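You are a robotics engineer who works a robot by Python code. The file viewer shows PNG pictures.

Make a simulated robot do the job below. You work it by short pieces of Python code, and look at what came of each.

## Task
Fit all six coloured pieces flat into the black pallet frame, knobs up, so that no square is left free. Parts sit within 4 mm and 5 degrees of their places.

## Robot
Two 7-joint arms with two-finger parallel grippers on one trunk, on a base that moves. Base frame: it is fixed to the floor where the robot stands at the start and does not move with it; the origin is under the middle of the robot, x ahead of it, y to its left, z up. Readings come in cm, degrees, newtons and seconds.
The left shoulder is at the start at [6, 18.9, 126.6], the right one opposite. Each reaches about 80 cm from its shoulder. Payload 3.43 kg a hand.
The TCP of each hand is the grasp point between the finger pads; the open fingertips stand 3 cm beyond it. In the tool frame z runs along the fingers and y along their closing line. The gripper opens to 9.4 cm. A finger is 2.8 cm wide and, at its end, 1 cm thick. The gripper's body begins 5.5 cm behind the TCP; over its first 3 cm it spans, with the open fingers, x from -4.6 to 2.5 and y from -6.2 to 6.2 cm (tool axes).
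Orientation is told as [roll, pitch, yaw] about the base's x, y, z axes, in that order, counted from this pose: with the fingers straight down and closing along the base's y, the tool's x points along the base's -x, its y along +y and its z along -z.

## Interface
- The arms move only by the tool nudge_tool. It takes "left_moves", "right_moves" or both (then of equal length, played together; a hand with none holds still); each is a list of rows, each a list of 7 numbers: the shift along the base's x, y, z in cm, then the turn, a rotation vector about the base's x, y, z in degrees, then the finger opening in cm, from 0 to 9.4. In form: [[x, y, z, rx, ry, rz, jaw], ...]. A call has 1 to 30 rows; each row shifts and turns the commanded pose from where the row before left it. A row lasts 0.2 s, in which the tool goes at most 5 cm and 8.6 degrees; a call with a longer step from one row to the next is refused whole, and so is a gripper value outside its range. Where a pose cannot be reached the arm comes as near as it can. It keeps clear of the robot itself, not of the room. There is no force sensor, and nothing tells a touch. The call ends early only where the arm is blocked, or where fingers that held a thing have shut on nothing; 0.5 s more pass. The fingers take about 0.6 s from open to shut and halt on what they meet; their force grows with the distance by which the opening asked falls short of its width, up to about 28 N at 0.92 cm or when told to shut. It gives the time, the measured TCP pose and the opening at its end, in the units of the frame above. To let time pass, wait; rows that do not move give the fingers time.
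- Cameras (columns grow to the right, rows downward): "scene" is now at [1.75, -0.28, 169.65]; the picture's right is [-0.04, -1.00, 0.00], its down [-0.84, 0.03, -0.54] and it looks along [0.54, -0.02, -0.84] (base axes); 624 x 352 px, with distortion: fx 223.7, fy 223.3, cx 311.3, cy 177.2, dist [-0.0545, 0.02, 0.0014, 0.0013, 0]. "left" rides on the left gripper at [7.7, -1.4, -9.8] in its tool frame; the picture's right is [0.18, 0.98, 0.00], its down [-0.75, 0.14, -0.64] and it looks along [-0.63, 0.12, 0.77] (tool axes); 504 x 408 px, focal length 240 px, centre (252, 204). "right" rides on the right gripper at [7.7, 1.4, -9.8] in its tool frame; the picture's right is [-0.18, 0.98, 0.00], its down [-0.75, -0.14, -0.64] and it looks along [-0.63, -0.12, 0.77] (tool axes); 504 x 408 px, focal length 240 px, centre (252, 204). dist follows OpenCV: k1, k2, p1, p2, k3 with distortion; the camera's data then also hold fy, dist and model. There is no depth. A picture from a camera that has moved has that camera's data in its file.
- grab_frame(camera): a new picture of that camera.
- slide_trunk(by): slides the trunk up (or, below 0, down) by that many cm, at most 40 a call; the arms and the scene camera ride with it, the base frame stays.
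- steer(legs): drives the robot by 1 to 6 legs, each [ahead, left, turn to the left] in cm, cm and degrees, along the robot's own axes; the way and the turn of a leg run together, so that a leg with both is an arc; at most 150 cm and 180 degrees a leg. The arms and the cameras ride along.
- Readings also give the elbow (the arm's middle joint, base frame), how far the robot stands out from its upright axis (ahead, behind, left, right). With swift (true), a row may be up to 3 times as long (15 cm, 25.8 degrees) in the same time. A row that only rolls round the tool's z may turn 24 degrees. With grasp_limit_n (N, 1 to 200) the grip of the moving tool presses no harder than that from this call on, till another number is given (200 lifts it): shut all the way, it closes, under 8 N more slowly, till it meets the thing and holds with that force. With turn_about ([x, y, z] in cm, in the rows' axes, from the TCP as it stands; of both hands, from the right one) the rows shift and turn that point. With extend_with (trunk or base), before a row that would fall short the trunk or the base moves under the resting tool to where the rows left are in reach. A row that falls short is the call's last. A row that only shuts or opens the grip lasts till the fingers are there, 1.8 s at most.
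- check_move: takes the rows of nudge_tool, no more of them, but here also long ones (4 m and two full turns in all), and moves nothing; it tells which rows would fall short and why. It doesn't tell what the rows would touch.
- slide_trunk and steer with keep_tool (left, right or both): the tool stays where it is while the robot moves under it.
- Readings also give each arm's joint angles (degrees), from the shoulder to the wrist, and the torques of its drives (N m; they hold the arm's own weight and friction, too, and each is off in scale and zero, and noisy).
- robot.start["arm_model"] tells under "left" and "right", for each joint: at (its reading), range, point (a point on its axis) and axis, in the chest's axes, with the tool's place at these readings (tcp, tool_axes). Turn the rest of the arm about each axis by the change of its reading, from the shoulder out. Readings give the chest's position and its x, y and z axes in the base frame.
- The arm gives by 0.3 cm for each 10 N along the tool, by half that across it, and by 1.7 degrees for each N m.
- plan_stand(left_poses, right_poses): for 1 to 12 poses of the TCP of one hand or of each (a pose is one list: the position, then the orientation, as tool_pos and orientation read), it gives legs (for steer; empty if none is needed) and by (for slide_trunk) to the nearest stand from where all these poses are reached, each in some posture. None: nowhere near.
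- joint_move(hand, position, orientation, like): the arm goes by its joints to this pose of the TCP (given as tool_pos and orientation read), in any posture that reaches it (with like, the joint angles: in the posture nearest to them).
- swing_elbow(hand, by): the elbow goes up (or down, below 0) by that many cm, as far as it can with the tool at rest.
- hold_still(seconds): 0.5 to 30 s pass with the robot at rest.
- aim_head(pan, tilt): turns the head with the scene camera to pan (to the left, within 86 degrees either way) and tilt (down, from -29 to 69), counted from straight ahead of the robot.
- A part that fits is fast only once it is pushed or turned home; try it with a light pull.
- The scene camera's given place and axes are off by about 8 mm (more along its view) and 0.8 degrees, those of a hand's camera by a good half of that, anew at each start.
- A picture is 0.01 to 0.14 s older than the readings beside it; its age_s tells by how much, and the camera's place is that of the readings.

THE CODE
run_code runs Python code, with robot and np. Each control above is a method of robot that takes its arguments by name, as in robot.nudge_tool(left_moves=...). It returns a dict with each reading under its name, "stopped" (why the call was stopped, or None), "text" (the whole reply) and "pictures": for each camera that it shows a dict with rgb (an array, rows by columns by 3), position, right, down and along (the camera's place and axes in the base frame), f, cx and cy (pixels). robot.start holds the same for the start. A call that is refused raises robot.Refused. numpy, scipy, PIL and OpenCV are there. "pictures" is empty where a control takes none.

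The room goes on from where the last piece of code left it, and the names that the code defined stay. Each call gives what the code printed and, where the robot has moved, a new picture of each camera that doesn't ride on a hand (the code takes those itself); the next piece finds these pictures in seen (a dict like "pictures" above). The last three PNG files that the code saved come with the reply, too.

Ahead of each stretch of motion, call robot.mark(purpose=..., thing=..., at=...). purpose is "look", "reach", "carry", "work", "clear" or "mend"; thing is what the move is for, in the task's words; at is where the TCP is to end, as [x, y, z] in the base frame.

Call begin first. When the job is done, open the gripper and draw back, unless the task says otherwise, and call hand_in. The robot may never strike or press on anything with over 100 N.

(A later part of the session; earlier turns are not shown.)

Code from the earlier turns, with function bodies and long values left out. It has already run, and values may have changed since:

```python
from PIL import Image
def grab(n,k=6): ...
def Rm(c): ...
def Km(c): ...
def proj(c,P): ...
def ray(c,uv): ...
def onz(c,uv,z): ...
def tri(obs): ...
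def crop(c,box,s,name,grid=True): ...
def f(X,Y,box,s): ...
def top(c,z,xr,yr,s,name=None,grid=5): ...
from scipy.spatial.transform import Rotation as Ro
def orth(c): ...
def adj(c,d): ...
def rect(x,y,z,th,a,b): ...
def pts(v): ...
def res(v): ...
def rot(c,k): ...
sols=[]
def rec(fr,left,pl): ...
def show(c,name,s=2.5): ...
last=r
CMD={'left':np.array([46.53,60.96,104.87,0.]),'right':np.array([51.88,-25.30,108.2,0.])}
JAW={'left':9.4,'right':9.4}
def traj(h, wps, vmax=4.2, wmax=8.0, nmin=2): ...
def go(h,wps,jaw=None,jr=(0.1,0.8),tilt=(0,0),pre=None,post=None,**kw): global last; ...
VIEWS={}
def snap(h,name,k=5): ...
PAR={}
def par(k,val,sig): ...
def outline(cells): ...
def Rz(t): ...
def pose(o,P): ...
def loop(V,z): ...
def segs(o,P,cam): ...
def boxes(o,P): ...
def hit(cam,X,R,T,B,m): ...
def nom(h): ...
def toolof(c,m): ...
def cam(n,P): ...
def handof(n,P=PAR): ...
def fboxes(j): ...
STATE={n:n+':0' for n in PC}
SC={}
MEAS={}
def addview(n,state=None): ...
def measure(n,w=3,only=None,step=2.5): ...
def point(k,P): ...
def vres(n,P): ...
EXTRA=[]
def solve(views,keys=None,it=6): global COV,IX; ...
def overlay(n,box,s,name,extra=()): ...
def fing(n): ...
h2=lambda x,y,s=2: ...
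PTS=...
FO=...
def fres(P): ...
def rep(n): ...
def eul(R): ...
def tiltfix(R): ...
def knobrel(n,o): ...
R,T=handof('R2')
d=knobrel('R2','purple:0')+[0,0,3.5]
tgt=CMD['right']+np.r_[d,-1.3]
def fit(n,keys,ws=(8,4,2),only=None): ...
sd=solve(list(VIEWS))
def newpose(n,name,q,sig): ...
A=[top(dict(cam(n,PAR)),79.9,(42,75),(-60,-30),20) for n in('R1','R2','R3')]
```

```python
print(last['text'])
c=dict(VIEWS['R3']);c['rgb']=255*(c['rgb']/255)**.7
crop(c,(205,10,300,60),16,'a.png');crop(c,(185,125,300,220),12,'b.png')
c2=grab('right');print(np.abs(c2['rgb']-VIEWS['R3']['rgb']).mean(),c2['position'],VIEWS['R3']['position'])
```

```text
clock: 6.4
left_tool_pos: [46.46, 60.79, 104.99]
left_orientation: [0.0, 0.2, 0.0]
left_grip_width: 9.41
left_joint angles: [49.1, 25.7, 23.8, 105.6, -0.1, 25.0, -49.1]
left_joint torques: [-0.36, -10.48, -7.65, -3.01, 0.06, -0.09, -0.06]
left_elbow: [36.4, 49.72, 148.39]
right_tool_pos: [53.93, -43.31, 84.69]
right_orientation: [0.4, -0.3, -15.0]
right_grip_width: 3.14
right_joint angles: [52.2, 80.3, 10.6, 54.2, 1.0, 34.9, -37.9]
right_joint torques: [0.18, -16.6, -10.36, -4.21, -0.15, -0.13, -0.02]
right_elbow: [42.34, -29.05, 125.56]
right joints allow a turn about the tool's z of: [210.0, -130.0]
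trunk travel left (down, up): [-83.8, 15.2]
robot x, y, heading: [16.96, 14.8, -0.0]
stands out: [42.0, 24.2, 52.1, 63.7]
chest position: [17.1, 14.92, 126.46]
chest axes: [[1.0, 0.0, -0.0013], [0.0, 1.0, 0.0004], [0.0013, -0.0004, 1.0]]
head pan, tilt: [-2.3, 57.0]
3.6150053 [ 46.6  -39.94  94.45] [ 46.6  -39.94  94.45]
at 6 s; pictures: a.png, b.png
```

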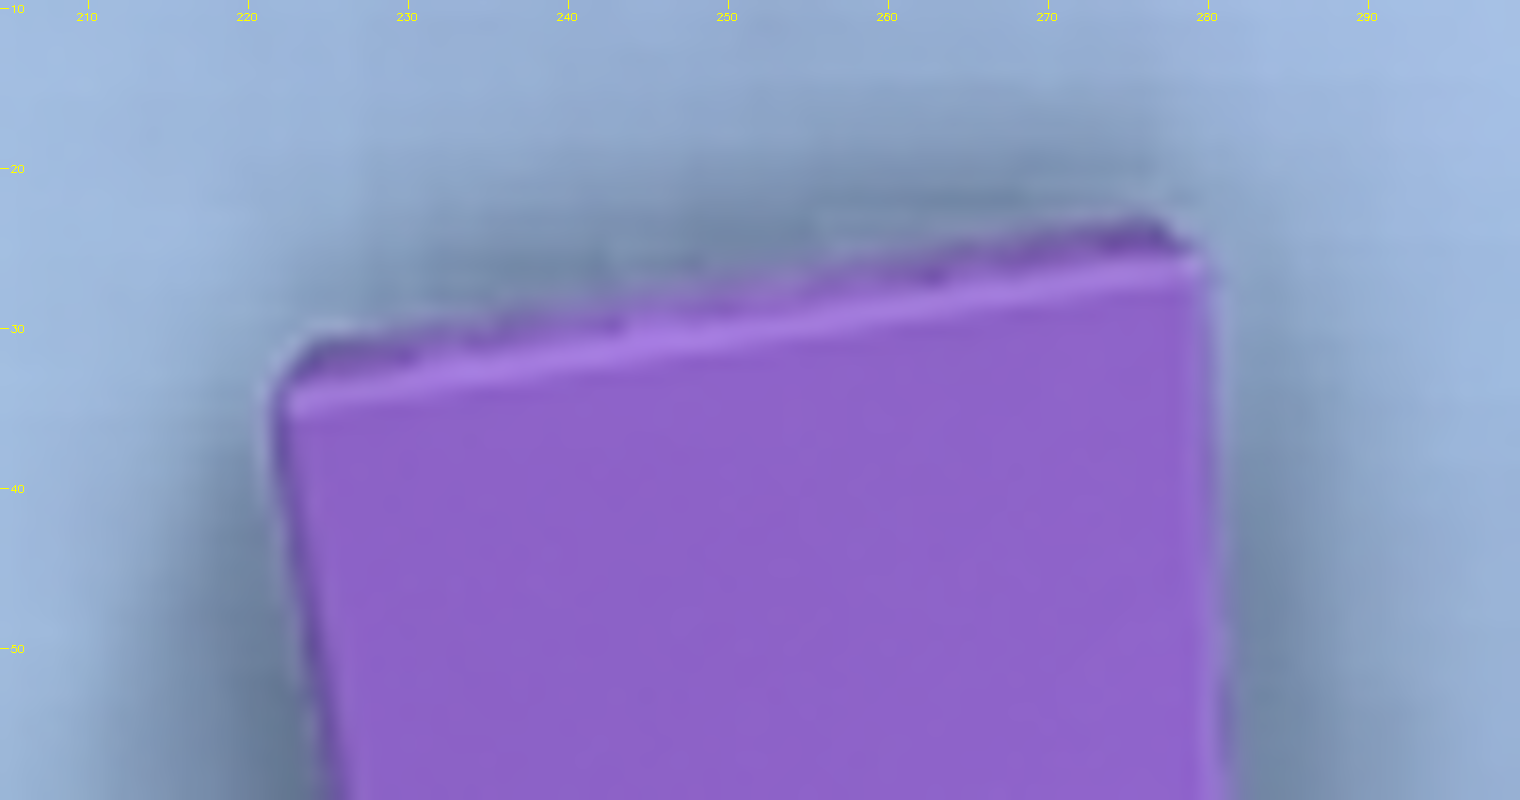

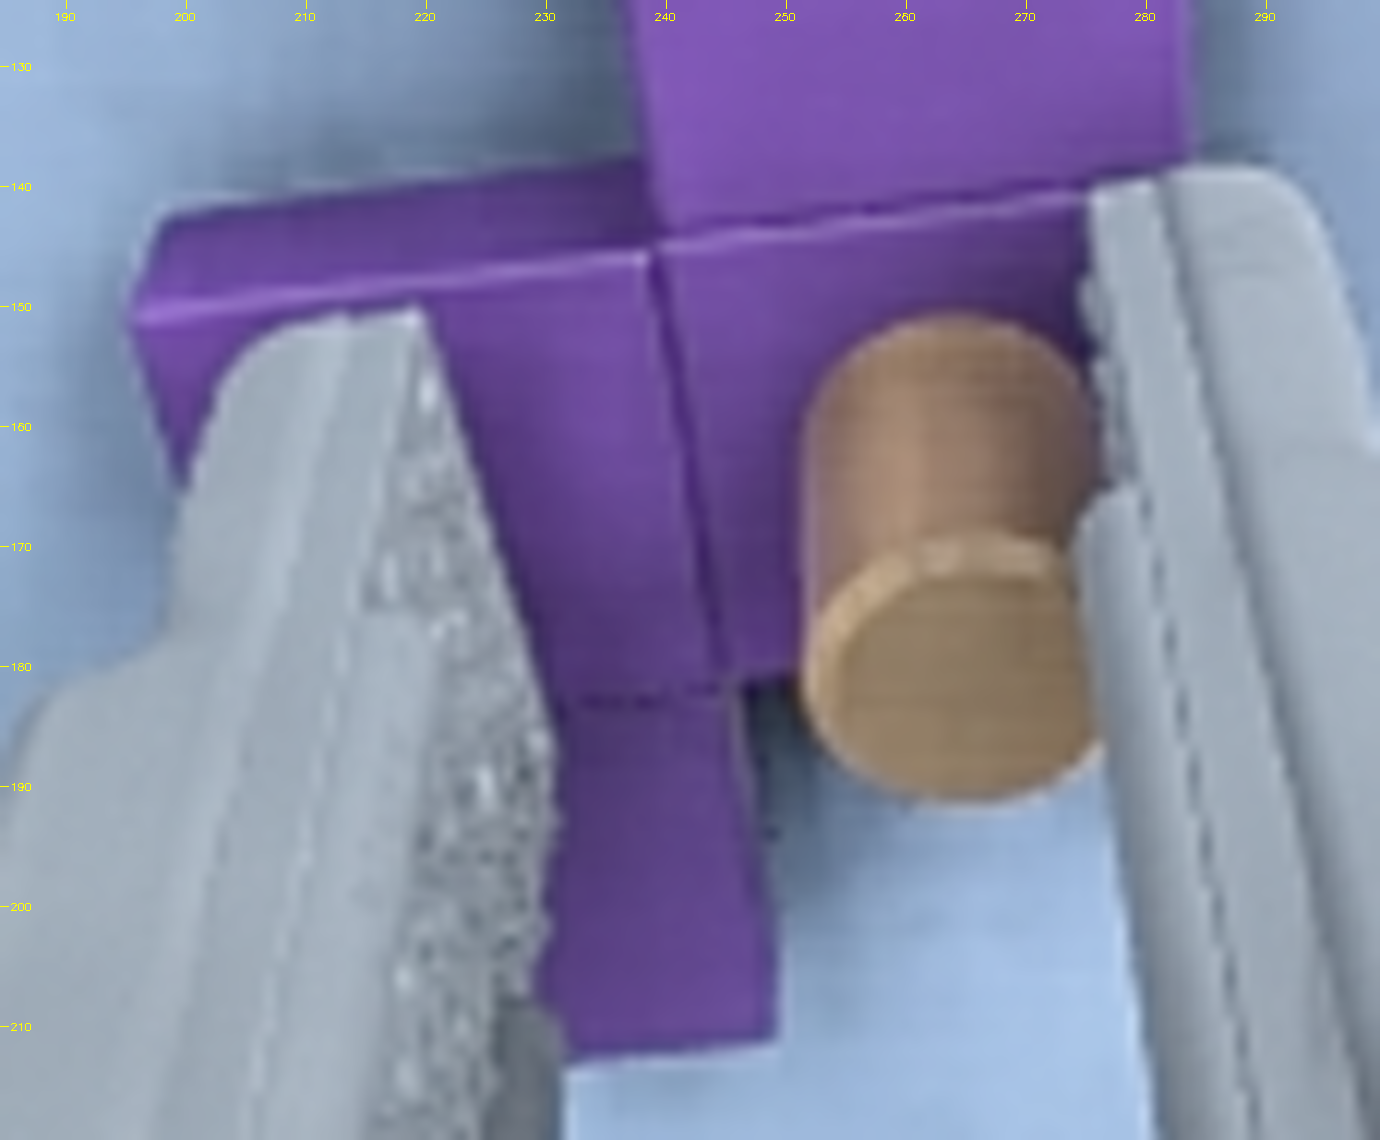

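```python
d=c2['rgb']-VIEWS['R3']['rgb'];print(d.mean((0,1)),d.std((0,1)),c2['age_s'],VIEWS['R3']['age_s'])
Image.fromarray(np.hstack([np.clip(c2['rgb'],0,255),np.clip(128+4*d,0,255)]).astype(np.uint8)).resize((1764,714)).save('a.png')
```

```text
[-3.15 -3.49 -4.2 ] [1.13 1.49 1.71] 0.046 0.046
at 6 s; pictures: a.png
```

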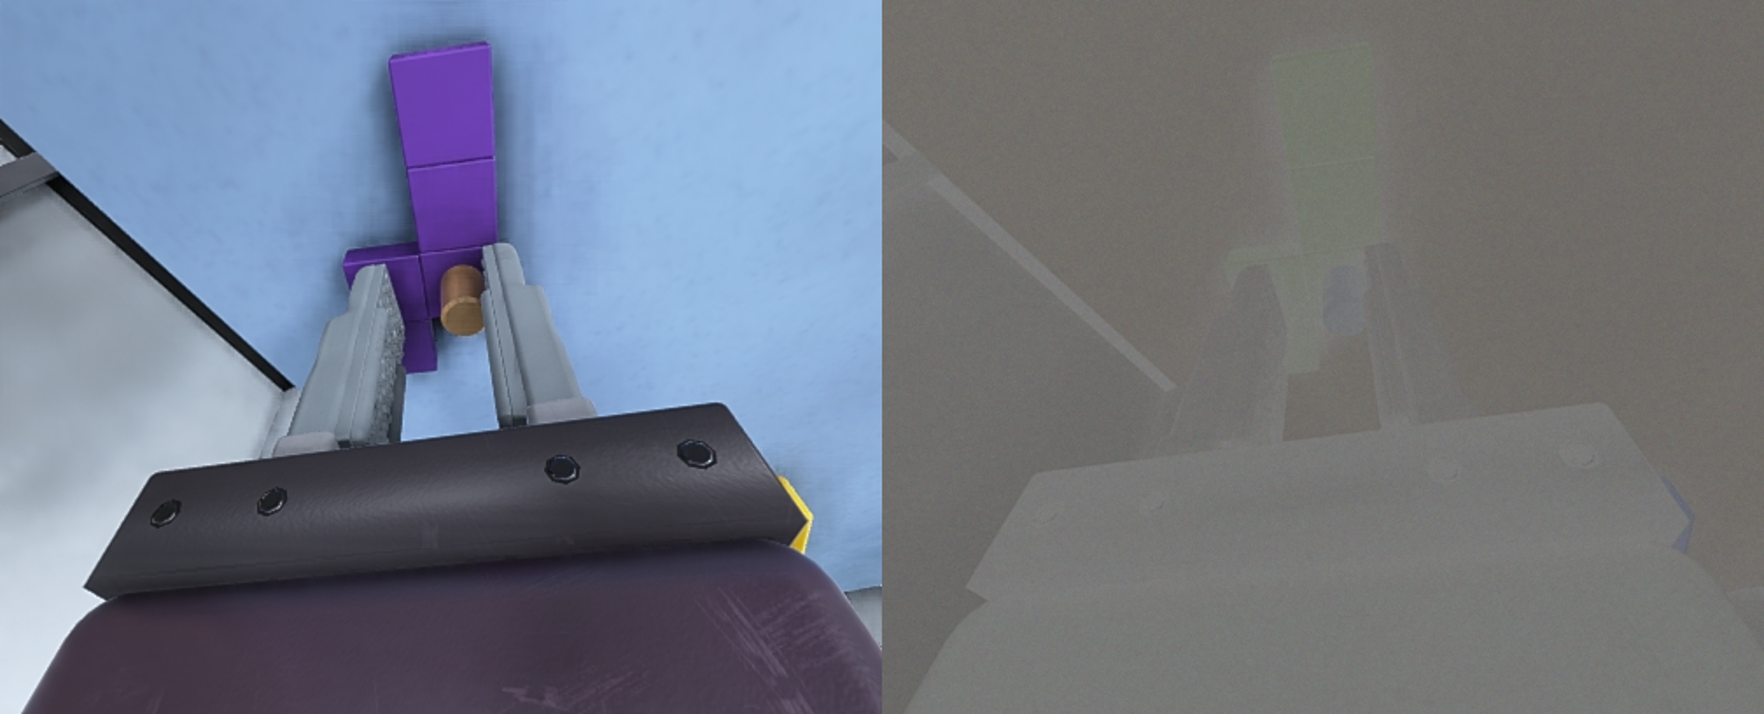

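```python
BEV=0.06
_segs=segs
def segs(o,P,cam):
    S,K=_segs(o,P,cam)
    if o!='pal':
        z=pose(o,P)[0][:,2];Ka=np.array(K);S[Ka=='top']-=z*BEV;S[Ka=='bot']+=z*BEV
    return S,K
_measure=measure
def measure(n,w=3,only=None,step=2.5):
    c=VIEWS[n];rgb=c['rgb'];L=only or SC[n]
    if only is None: MEAS[n]={}
    if 'pal' in L:_measure(n,w,['pal'],step)
    L=[o for o in L if o!='pal']
    if L:
        Y=(rgb@np.array([.299,.587,.114]))[...,None];c['rgb']=(rgb-Y)*1.6+Y*.45
        try:_measure(n,w,L,step)
        finally:c['rgb']=rgb
        cp=cam(n,PAR)['position']
        for o in L:
            if o in MEAS[n]:
                S,K=segs(o,PAR,cp);I=MEAS[n][o][0];z=pose(o,PAR)[0][:,2]
                fc=(np.cross(S[I,1]-S[I,0],z)*(cp-S[I,0])).sum(1)>0
                k=~(fc&(np.array(K)[I]=='top'));MEAS[n][o]=tuple(x[k] for x in MEAS[n][o])
                if k.sum()<3: del MEAS[n][o]
q=PAR['purple:a'];newpose('R3','purple:b:0',q[:3],[2,2,10])
for w in(3,2):
    for n in VIEWS:measure(n,w)
    sd=solve(list(VIEWS))
print(PAR['dim'],sd['dim'],PAR['pal'],PAR['m_right']);rep('R3');d=knobrel('R3','purple:b:0');print(d)
overlay('R3',(160,0,340,230),6,'a.png')
```

```text
[ 2.78  0.05  1.16  0.8   2.03 79.92] [0.01 0.01 0.05 0.01 0.05 0.15] [49.38  6.28  3.53 80.71  0.92  0.06] [ 0.05  0.14 -0.01 -0.1  -0.18 -0.14]
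R3 fit [ 53.74 -43.23  84.65] [  0.5   -0.28 -15.13] cam [ 53.74 -43.23  84.67] [  0.52  -0.27 -15.13] read [ 53.93 -43.31  84.69] [  0.4  -0.3 -15. ] cmd [ 54.01 -43.16  84.59 -15.3 ]
purple:b:0 knob foot in hand [ 0.21  0.79 -3.57] rel [-0.52  0.25 -3.9 ] pose [ 54.18 -42.5  -19.02]
[ 0.44  0.73 -3.57]
at 6 s; pictures: a.png
```

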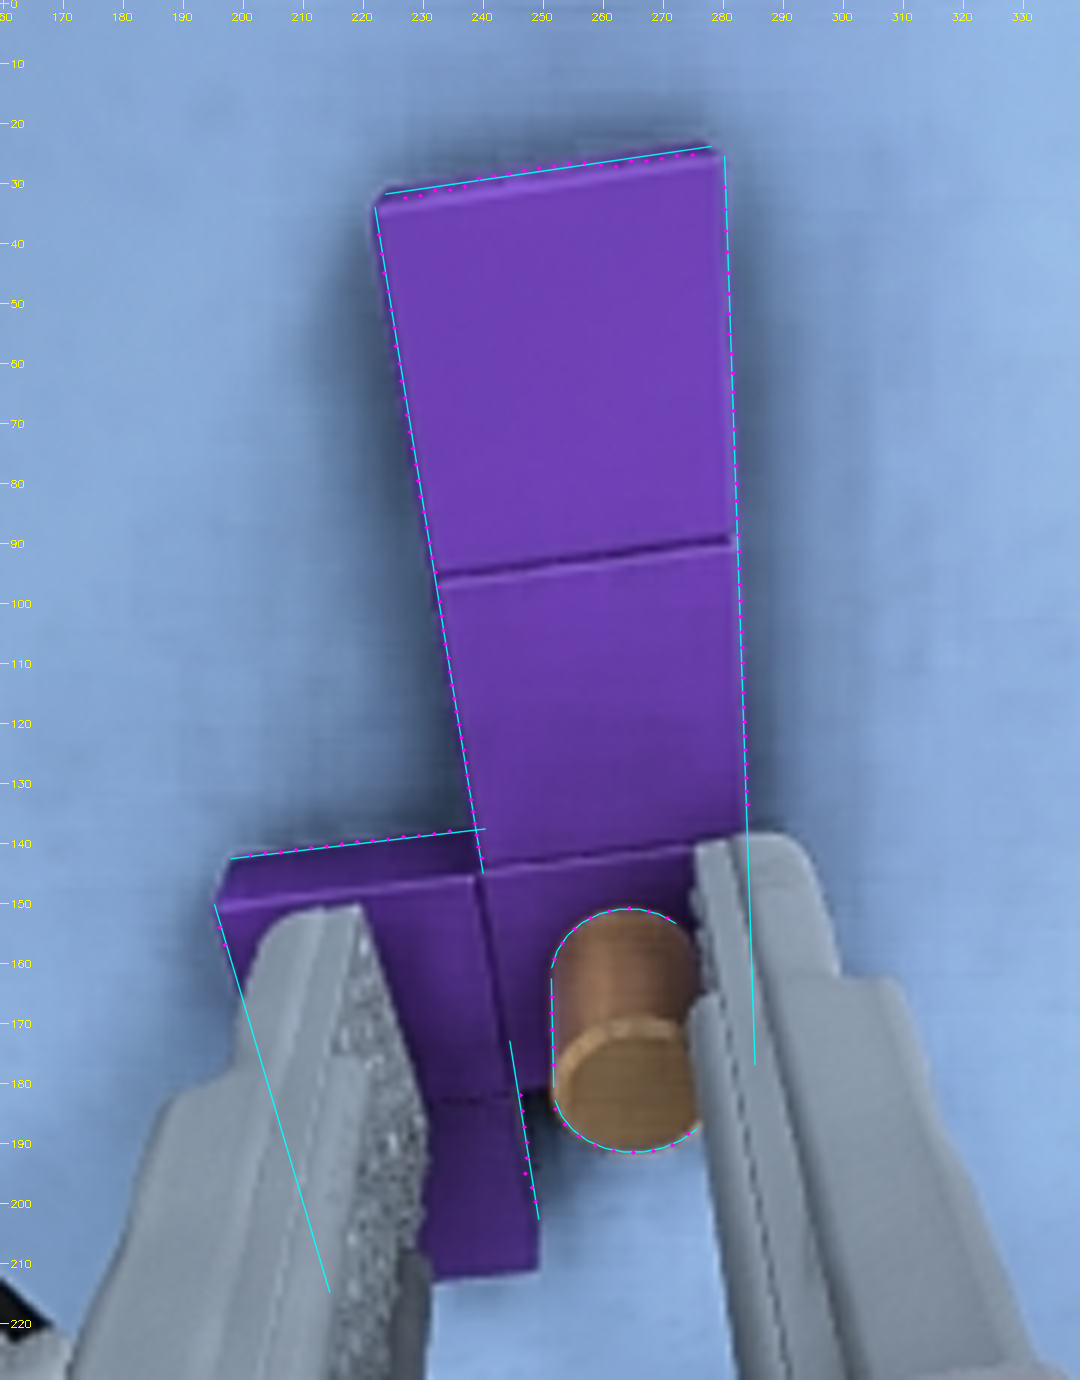

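```python
STATE['purple']='purple:b:0'
tgt=CMD['right']+[0.44,0.73,0,-3.7]
robot.mark(purpose='reach',thing='purple piece',at=tgt[:3].tolist())
go('right',[tgt],tilt=(-.3,.25))
snap('right','R4');addview('R4');fit('R4',['v_R4'],only=['purple:b:0']);rep('R4');d=knobrel('R4','purple:b:0');print(PAR['v_R4'])
overlay('R4',(130,0,380,260),4,'a.png',fing('R4'))
```

```text
2 rows; stopped None cmd [ 54.45 -42.43  84.59 -19.  ] read [54.28, -42.49, 84.72] [-0.2, -0.1, -19.1] jaw 3.12 j [51.0, 79.5, 11.2, 55.1, -0.2, 33.9, -31.8] chest [17.1, 14.92, 126.46]
R4 fit [ 54.11 -42.69  84.67] [ -0.28   0.09 -18.68] cam [ 54.22 -42.64  84.66] [ -0.17   0.02 -19.02] read [ 54.28 -42.49  84.72] [ -0.2  -0.1 -19.1] cmd [ 54.45 -42.43  84.59 -19.  ]
purple:b:0 knob foot in hand [ 0.01  0.22 -3.59] rel [ 0.28 -0.09 -0.34] pose [ 54.18 -42.5  -19.02]
[-0.13 -0.04 -0.05 -0.04 -0.13  0.33]
at 7 s; pictures: scene, a.png
```

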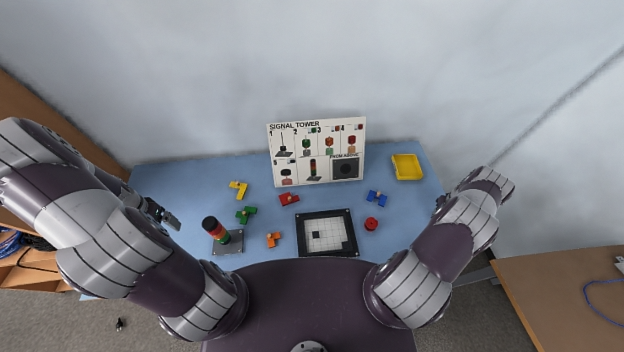

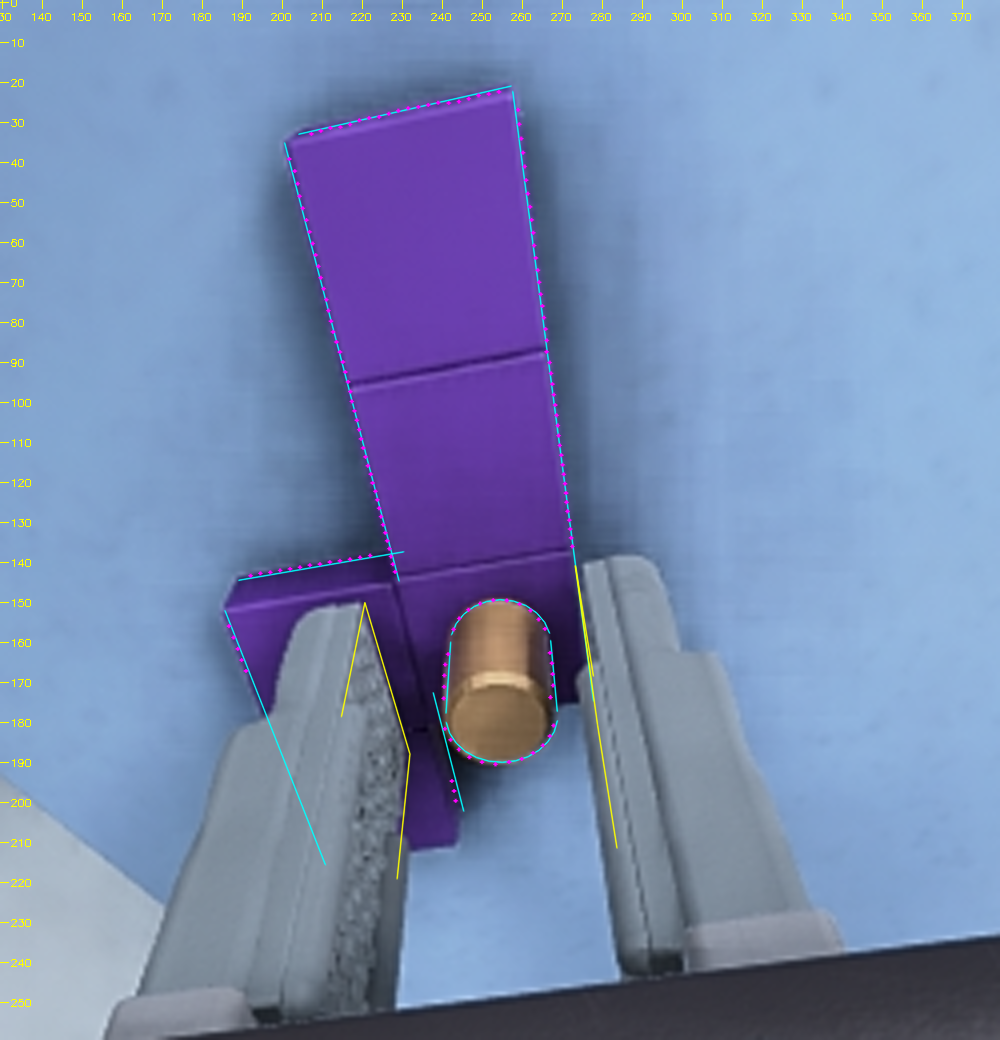

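```python
def grip(h,j,**kw):
    global last
    last=robot.nudge_tool(**{h+'_moves':[[0,0,0,0,0,0,j]]},**kw);JAW[h]=j
    print('stopped',last['stopped'],last[h+'_tool_pos'],last[h+'_orientation'],'jaw',last[h+'_grip_width'],last['clock'])
grip('right',0,grasp_limit_n=20)
snap('right','R5');addview('R5');newpose('R5','purple:c:0',PAR['purple:b:0'],[2,2,10])
fit('R5',['v_R5','purple:c:0'],only=['purple:c:0']);rep('R5');d=knobrel('R5','purple:c:0');print(PAR['v_R5'])
overlay('R5',(130,0,380,260),4,'a.png',fing('R5'))
```

```text
stopped None [54.25, -42.49, 84.72] [-0.1, 0.1, -19.2] jaw 1.47 8.7
R5 fit [ 54.32 -42.59  84.63] [ -0.05   0.17 -19.13] cam [ 54.32 -42.6   84.69] [ -0.07   0.17 -19.14] read [ 54.25 -42.49  84.72] [ -0.1   0.1 -19.2] cmd [ 54.45 -42.43  84.59 -19.  ]
purple:c:0 knob foot in hand [ 0.02  0.02 -3.55] rel [ 0.06 -0.17 -1.26] pose [ 54.34 -42.58 -20.39]
[ 0.   -0.03  0.04 -0.01 -0.01 -0.01]
at 9 s; pictures: scene, a.png
```

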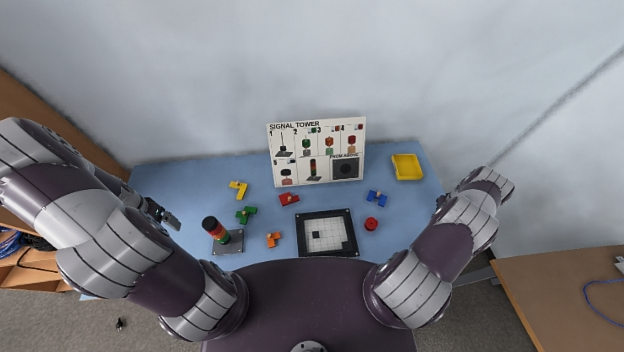

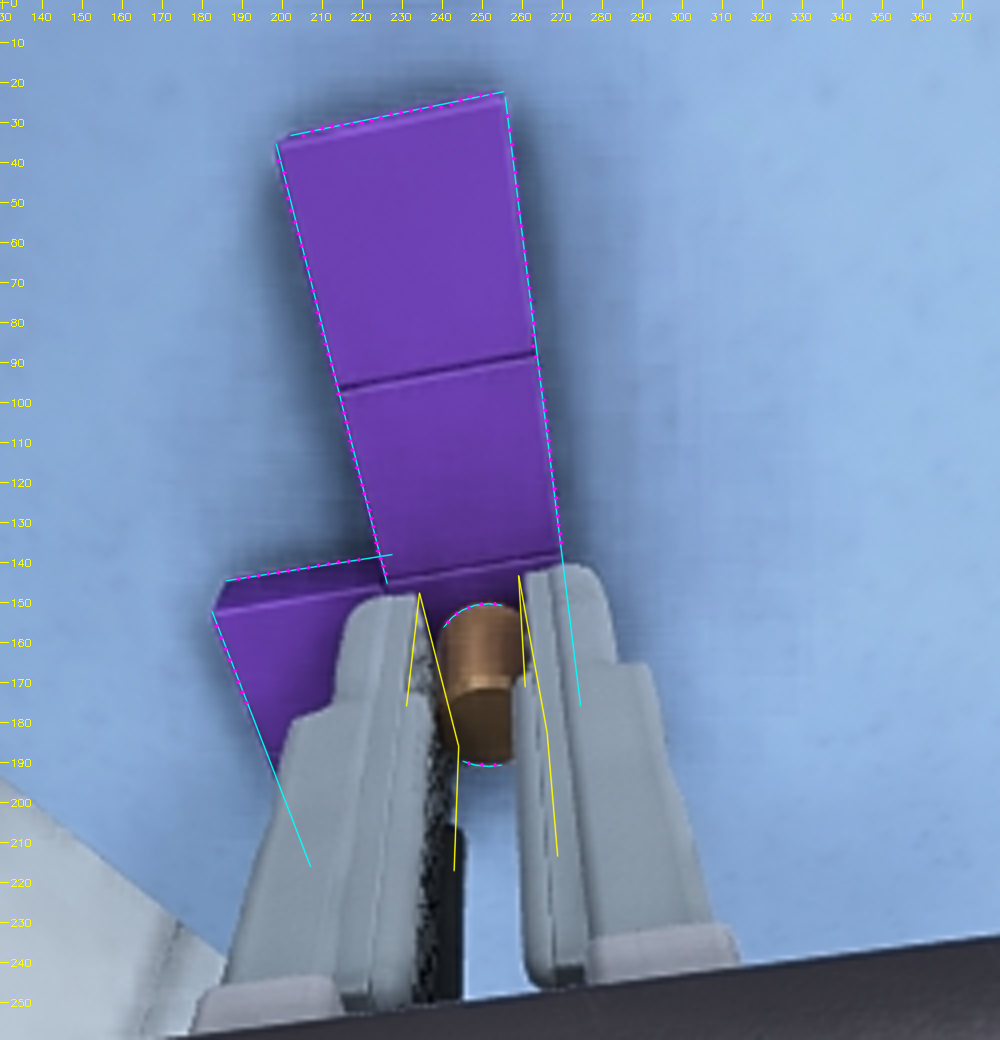

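```python
SOL=sols[0]
def target(n,off=(0,0,0)):
    (a,b),k,_=SOL[n];R,T=pose('pal',PAR);p_=PAR['dim'][0]
    return R@[(a-2)*p_+off[0],(b-2.5)*p_+off[1],0]+T,(PAR['pal'][2]+k*90+off[2]+180)%360-180
Tt,at=target('purple');print(Tt,at)
robot.mark(purpose='carry',thing='purple piece',at=[Tt[0],Tt[1],85.4])
c0=CMD['right'].copy()
go('right',[c0+[0,0,3,0],c0+[-1,4,7,12],[Tt[0]+1.2,Tt[1]-5,91.6,at-12],[Tt[0]+.05,Tt[1],87.7,at+1.3]])
snap('right','R6');show(VIEWS['R6'],'a.png')
```

```text
[43.74  7.32 80.71] 93.52607164231438
18 rows; stopped None cmd [43.79  7.32 87.7  94.83] read [43.79, 7.21, 87.74] [0.0, -0.3, 94.9] jaw 1.47 j [-28.1, 45.1, 41.7, 108.6, -1.0, -15.6, -65.8] chest [16.98, 14.96, 126.81]
at 13 s; pictures: scene, a.png
```

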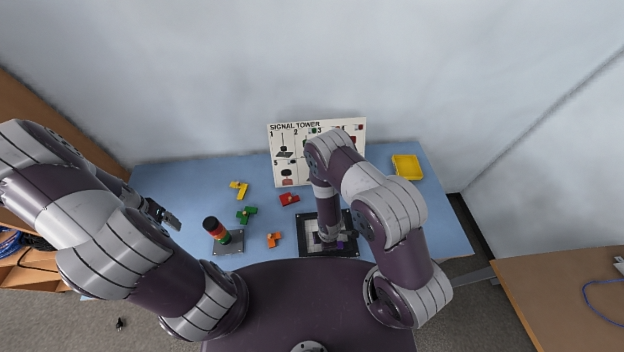

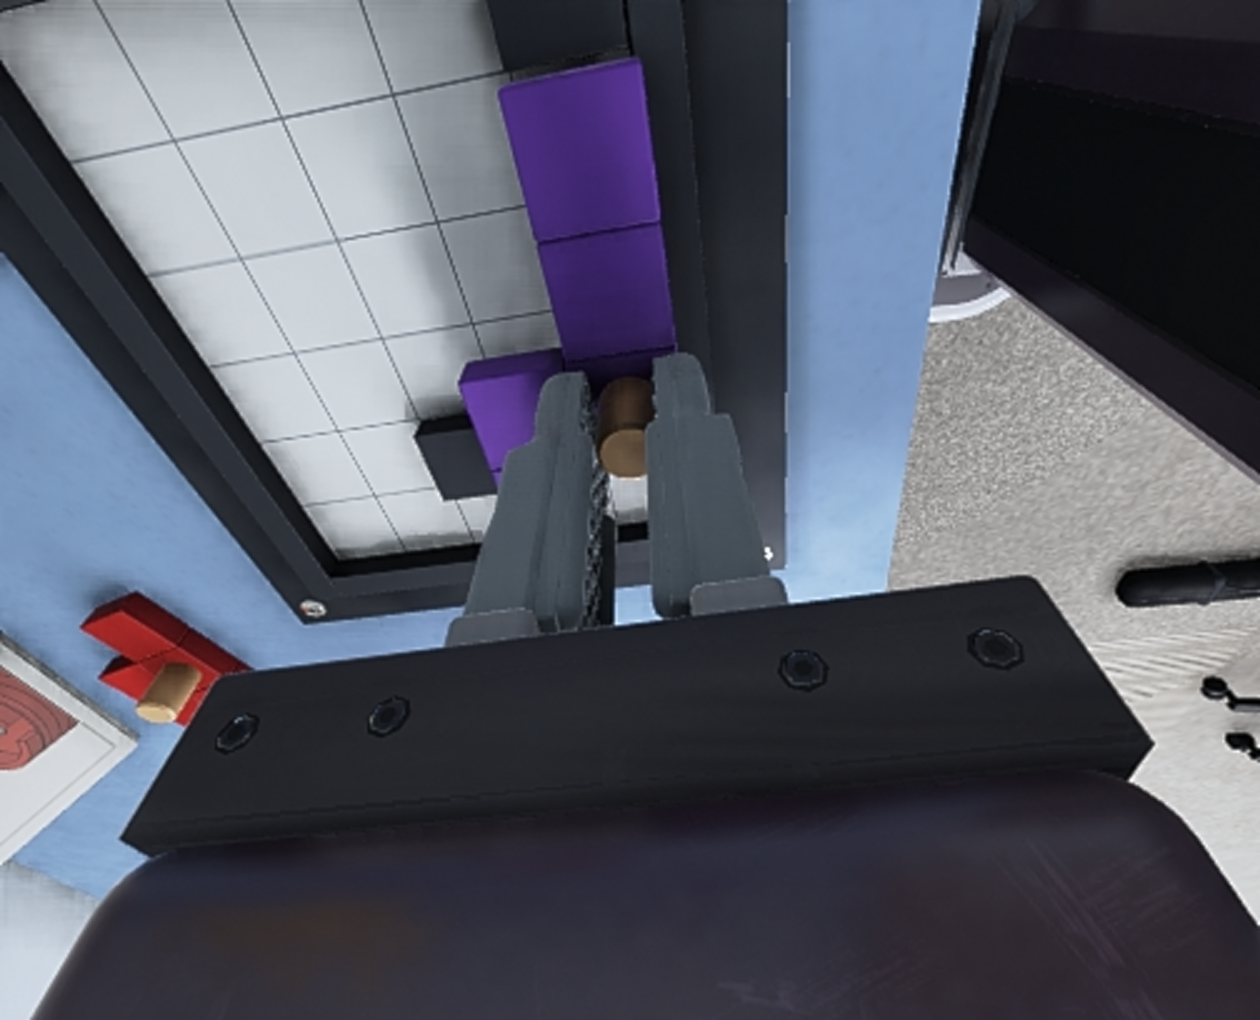

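```python
def rel(n,o,P):
    R,T=handof(n,P);Rp,Tp=pose(o,P);return R.T@Rp,(Tp-T)@R
def held(n,pc,n0,o0,sig=(.03,.03,.03,.4,.4,.6)):
    Rr,Tr=rel(n0,o0,PAR);R,T=handof(n);Rp=R@Rr;Tp=T+R@Tr;t_=-tiltfix(Rp);o=pc+':'+n
    newpose(n,o,[Tp[0],Tp[1],eul(Rp)[2],Tp[2],*t_],[3,3,20,3,10,10])
    def fn(P):
        A,a=rel(n0,o0,P);B,b=rel(n,o,P);return np.r_[b-a,np.degrees(Ro.from_matrix(A.T@B).as_rotvec())]/sig
    EXTRA.append(({o,o0,'v_'+n,'v_'+n0,'dim','m_'+VIEWS[n]['hand']},fn));return o
def err(o):
    pc=o.split(':')[0];Tt,at=target(pc);Rp,Tp=pose(o,PAR);e=np.r_[Tt-Tp,(at-eul(Rp)[2]+180)%360-180]
    print(o,'to go',np.round(e,3).tolist(),'tilt',-tiltfix(Rp));return e
addview('R6');o=held('R6','purple','R5','purple:c:0')
fit('R6',['v_R6',o],only=['pal',o],ws=(6,3,2))
PTS.append(('pal_fl','R6',h2(313,608,2.5),.7));PTS.append(('red:0','R6',h2(157,711,2.5),1.))
del MEAS['R4']
def allv(): return [n for n in VIEWS if n in MEAS]
for w in(2,2):
    sd=solve(allv())
    for n in allv(): measure(n,w)
sd=solve(allv())
for k in('dim','pal','blk','scr','m_right','v_R6','red:0','blue:0'):print(k,np.round(PAR[k],3).tolist(),sd[k])
rep('R6');knobrel('R6',o);err(o)
overlay('R6',(0,0,330,300),4.5,'a.png')
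```

```text
dim [2.792, 0.05, 1.168, 0.801, 2.018, 79.85] [0.01 0.01 0.05 0.01 0.05 0.13]
pal [49.397, 6.208, 3.616, 80.658, 0.957, 0.041] [0.07 0.07 0.12 0.14 0.01 0.01]
blk [0.058] [0.02]
scr [9.374, 10.853, 0.03] [0.04 0.04 0.05]
m_right [0.052, 0.127, 0.05, -0.045, -0.162, -0.124] [0.03 0.07 0.11 0.11 0.1  0.1 ]
v_R6 [-0.013, 0.035, 0.035, 0.031, 0.013, -0.023] [0.07 0.06 0.07 0.1  0.1  0.1 ]
red:0 [65.72, 20.936, 19.321] [0.13 0.11 1.35]
blue:0 [66.264, -18.955, -29.224] [0.09 0.07 0.77]
R6 fit [43.55  7.17 87.77] [ 0.08 -0.31 94.86] cam [43.53  7.12 87.77] [ 0.08 -0.27 94.89] read [43.79  7.21 87.74] [ 0.  -0.3 94.9] cmd [43.79  7.32 87.7  94.83]
purple:R6 knob foot in hand [ 0.06  0.02 -3.6 ] rel [-0.06  0.04 -1.26] pose [43.52  7.25 93.61 83.    0.26  0.04]
purple:R6 to go [0.217, -0.005, -2.345, 0.007] tilt [0.26 0.04]
at 13 s; pictures: a.png
```

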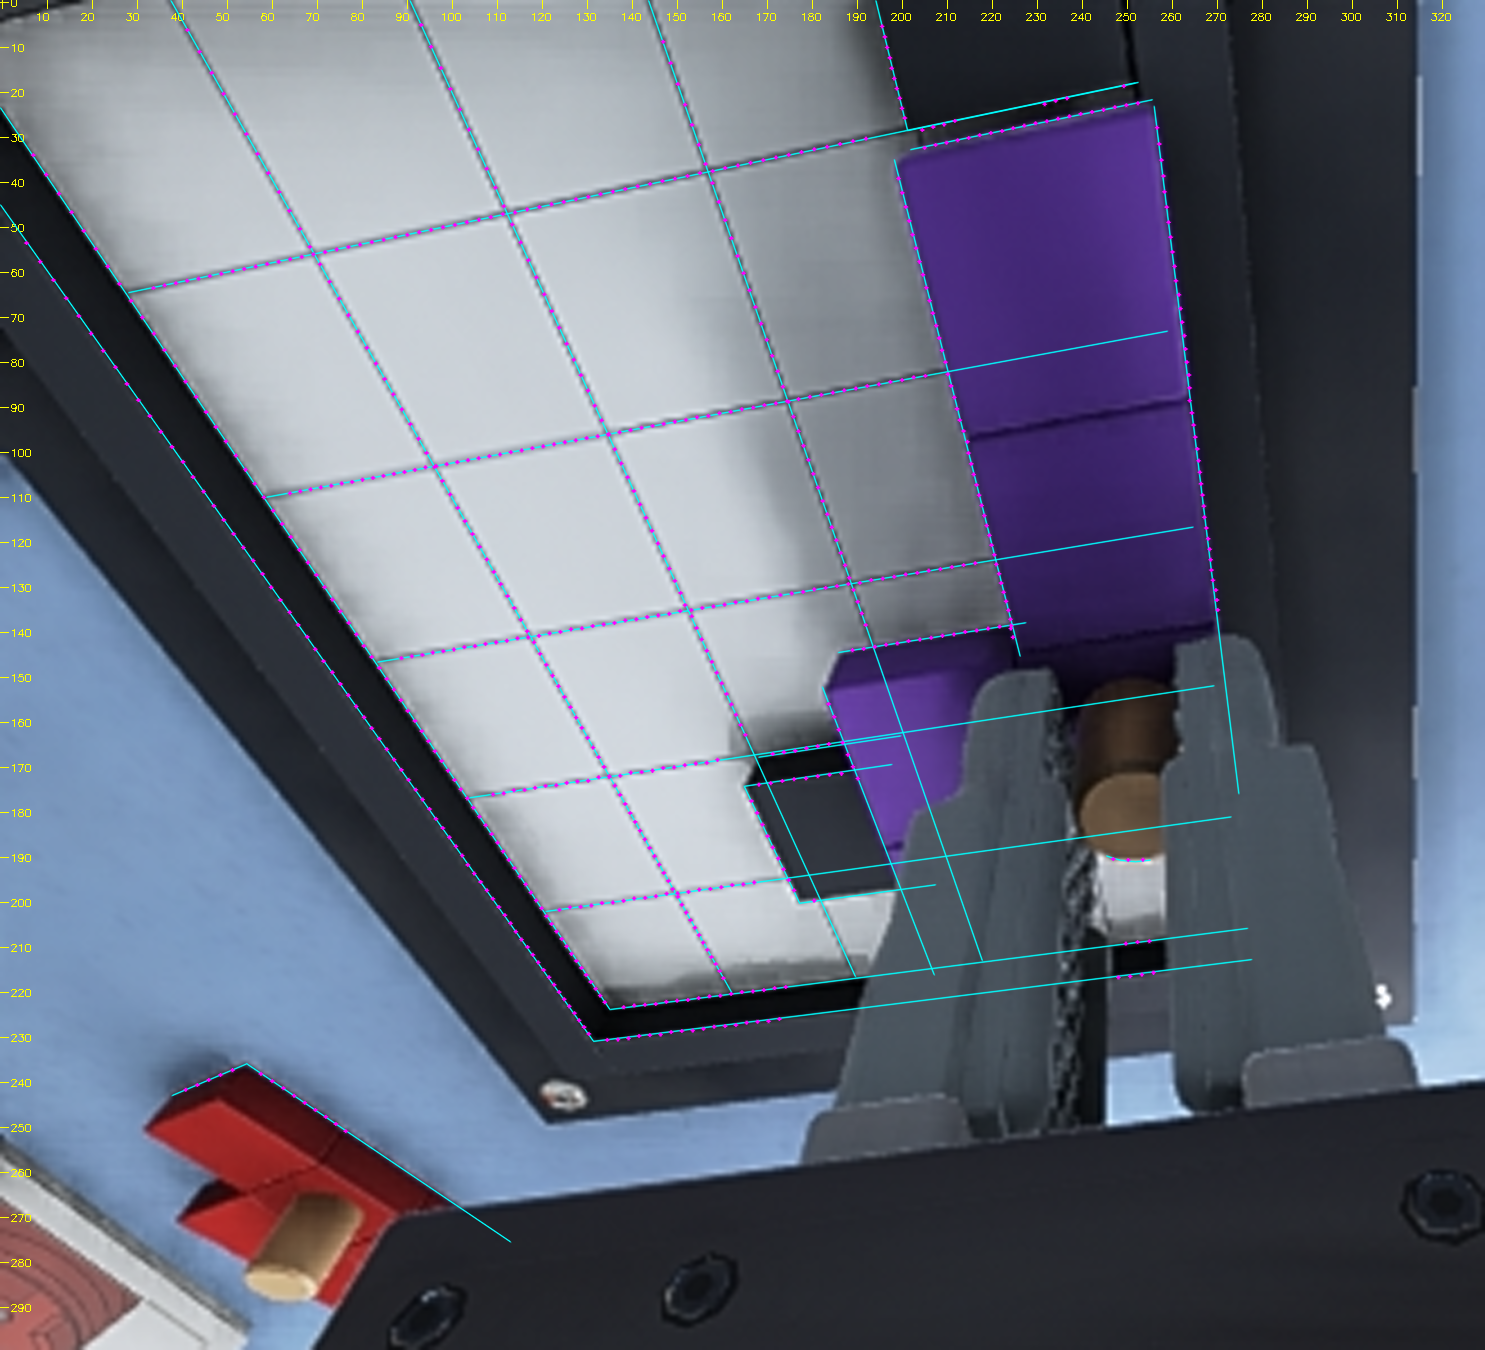

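```python
def check(h,n,pc,n0,o0,img='a.png',sig=(.03,.03,.03,.4,.4,.6),box=(60,0,440,270)):
    snap(h,n);addview(n);o=held(n,pc,n0,o0,sig)
    placed=[x for x in SC[n] if x.endswith(':p')]
    fit(n,['v_'+n,o],only=['pal',o]+placed,ws=(6,3));fit(n,['v_'+n,o],only=['pal',o]+placed,ws=(2,))
    rep(n);knobrel(n,o);e=err(o)
    if img: overlay(n,box,4,img)
    return o,e
e=err(o)
go('right',[CMD['right']+[e[0],e[1],-1.05,e[3]]],vmax=.9)
o,e=check('right','R7','purple','R6',o)
```

```text
purple:R6 to go [0.217, -0.005, -2.345, 0.007] tilt [0.26 0.04]
4 rows; stopped None cmd [44.    7.32 86.65 94.83] read [43.78, 7.22, 86.82] [0.0, -0.2, 94.9] jaw 1.47 j [-28.3, 47.2, 42.0, 106.7, -0.8, -16.1, -65.8] chest [16.98, 14.96, 126.82]
R7 fit [43.62  7.25 86.77] [ 0.09 -0.22 94.83] cam [43.87  7.33 86.87] [-0.05 -0.15 94.84] read [43.78  7.22 86.82] [ 0.  -0.2 94.9] cmd [44.    7.32 86.65 94.83]
purple:R7 knob foot in hand [ 0.06  0.02 -3.6 ] rel [-0.07  0.2  -1.27] pose [43.59  7.32 93.55 82.    0.02  0.02]
purple:R7 to go [0.15, -0.076, -1.347, 0.062] tilt [0.02 0.02]
at 14 s; pictures: scene, a.png
```

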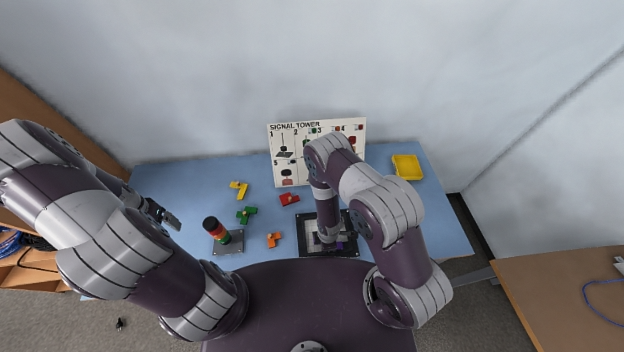

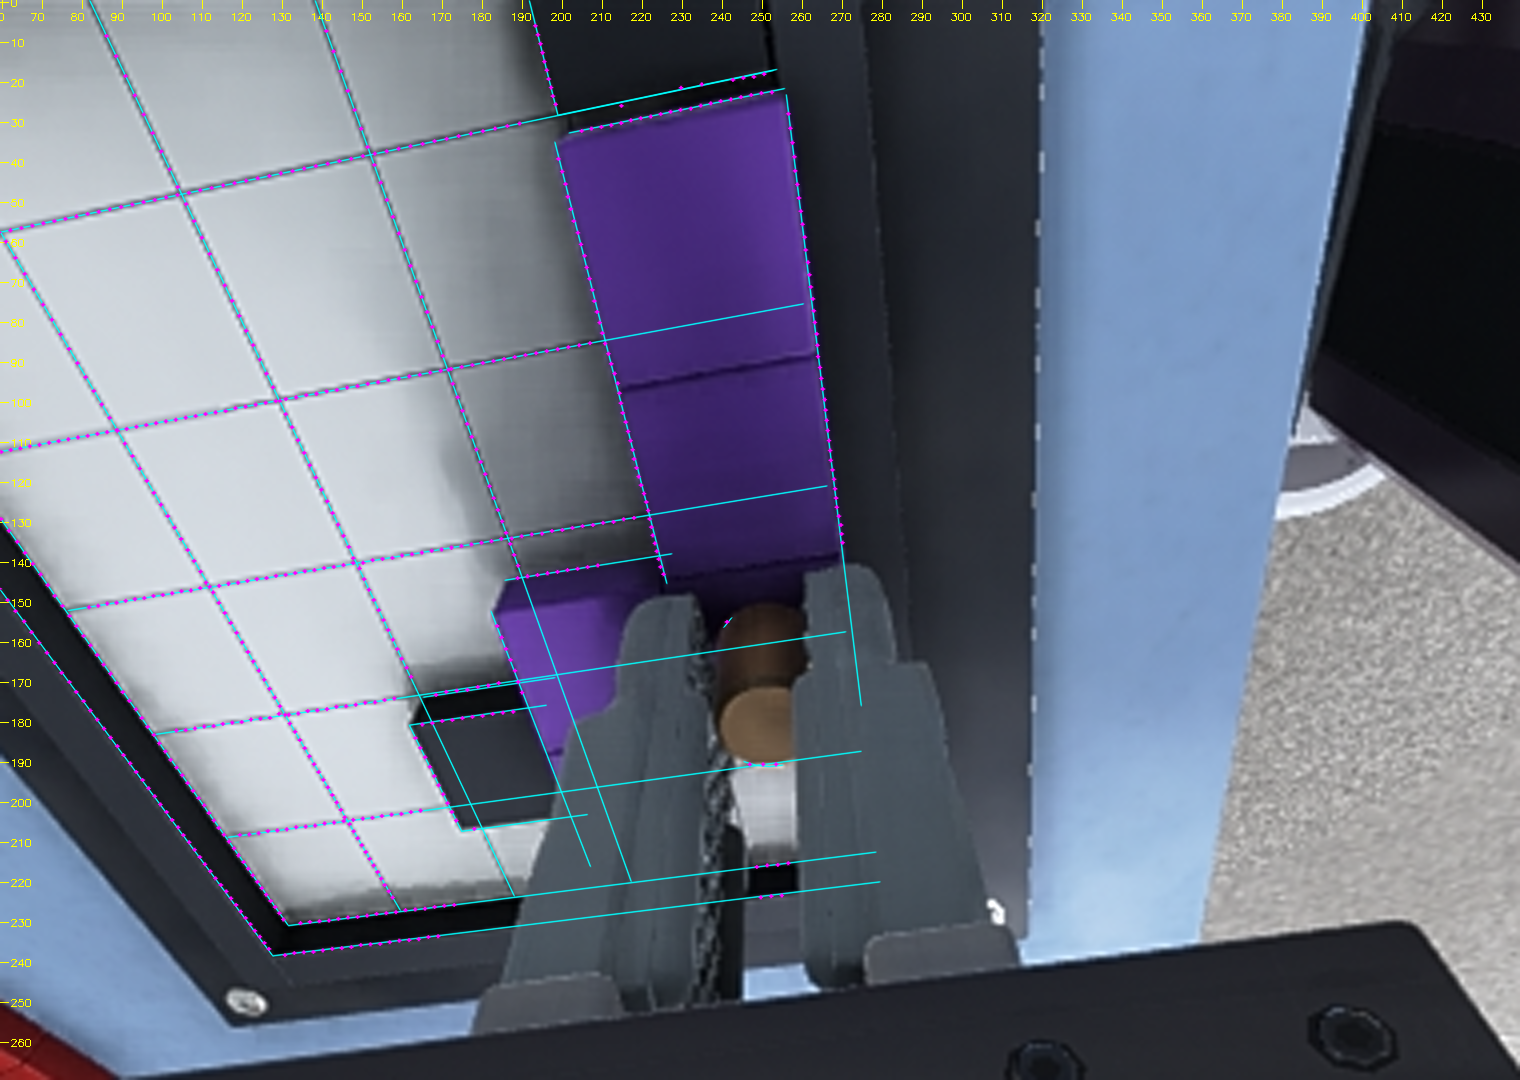

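```python
go('right',[CMD['right']+[e[0],e[1],-.15,e[3]]],vmax=.9,nmin=1)
o,e=check('right','R8','purple','R7',o,img=None)
```

```text
2 rows; stopped None cmd [44.15  7.24 86.5  94.89] read [43.86, 7.19, 86.62] [0.0, -0.2, 94.9] jaw 1.47 j [-27.7, 47.6, 42.0, 106.3, -1.0, -16.1, -66.3] chest [16.99, 14.95, 126.81]
R8 fit [43.76  7.09 86.55] [ 0.09 -0.27 94.82] cam [43.85  7.19 86.49] [ 0.09 -0.27 94.86] read [43.86  7.19 86.62] [ 0.  -0.2 94.9] cmd [44.15  7.24 86.5  94.89]
purple:R8 knob foot in hand [ 0.06  0.02 -3.59] rel [-0.05  0.26 -1.28] pose [43.73  7.16 93.54 81.79  0.01  0.04]
purple:R8 to go [0.008, 0.086, -1.128, 0.073] tilt [0.01 0.04]
at 15 s; pictures: scene
```

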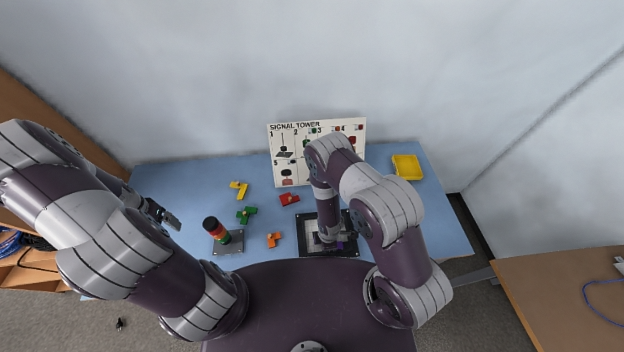

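```python
def rows(h,D,j=None,**kw):
    global last
    R=[[float(d[0]),float(d[1]),float(d[2]),0,0,float(d[3]),JAW[h] if j is None else j] for d in D]
    last=robot.nudge_tool(**{h+'_moves':R},**kw);CMD[h]=CMD[h]+np.sum(D,0);JAW[h]=R[-1][6]
    print('stopped',last['stopped'],'cmd',CMD[h],'read',last[h+'_tool_pos'],last[h+'_orientation'],'jaw',last[h+'_grip_width'],'tq',last[h+'_joint torques'])
print(last['right_joint torques'])
rows('right',[[e[0],e[1],-.05,e[3]],[0,0,-.2,0],[0,0,-.3,0]])
o,e=check('right','R9','purple','R8',o,sig=(.1,.03,.1,1,2,1))
```

```text
[-0.32, -10.11, -5.66, 0.24, 0.0, -0.07, -0.08]
stopped None cmd [44.16  7.33 85.95 94.97] read [43.88, 7.34, 86.02] [0.0, -0.2, 94.9] jaw 1.47 tq [-0.83, -11.06, -5.66, 0.26, -0.07, -0.11, -0.04]
R9 fit [43.74  7.16 86.01] [ 0.13 -0.26 94.85] cam [43.99  7.19 86.02] [ 0.   -0.16 94.92] read [43.88  7.34 86.02] [ 0.  -0.2 94.9] cmd [44.16  7.33 85.95 94.97]
purple:R9 knob foot in hand [ 0.05  0.02 -3.59] rel [-0.03  0.51 -1.27] pose [43.71  7.22 93.58 81.25 -0.26  0.09]
purple:R9 to go [0.028, 0.031, -0.595, 0.037] tilt [-0.26  0.09]
at 16 s; pictures: scene, a.png
```

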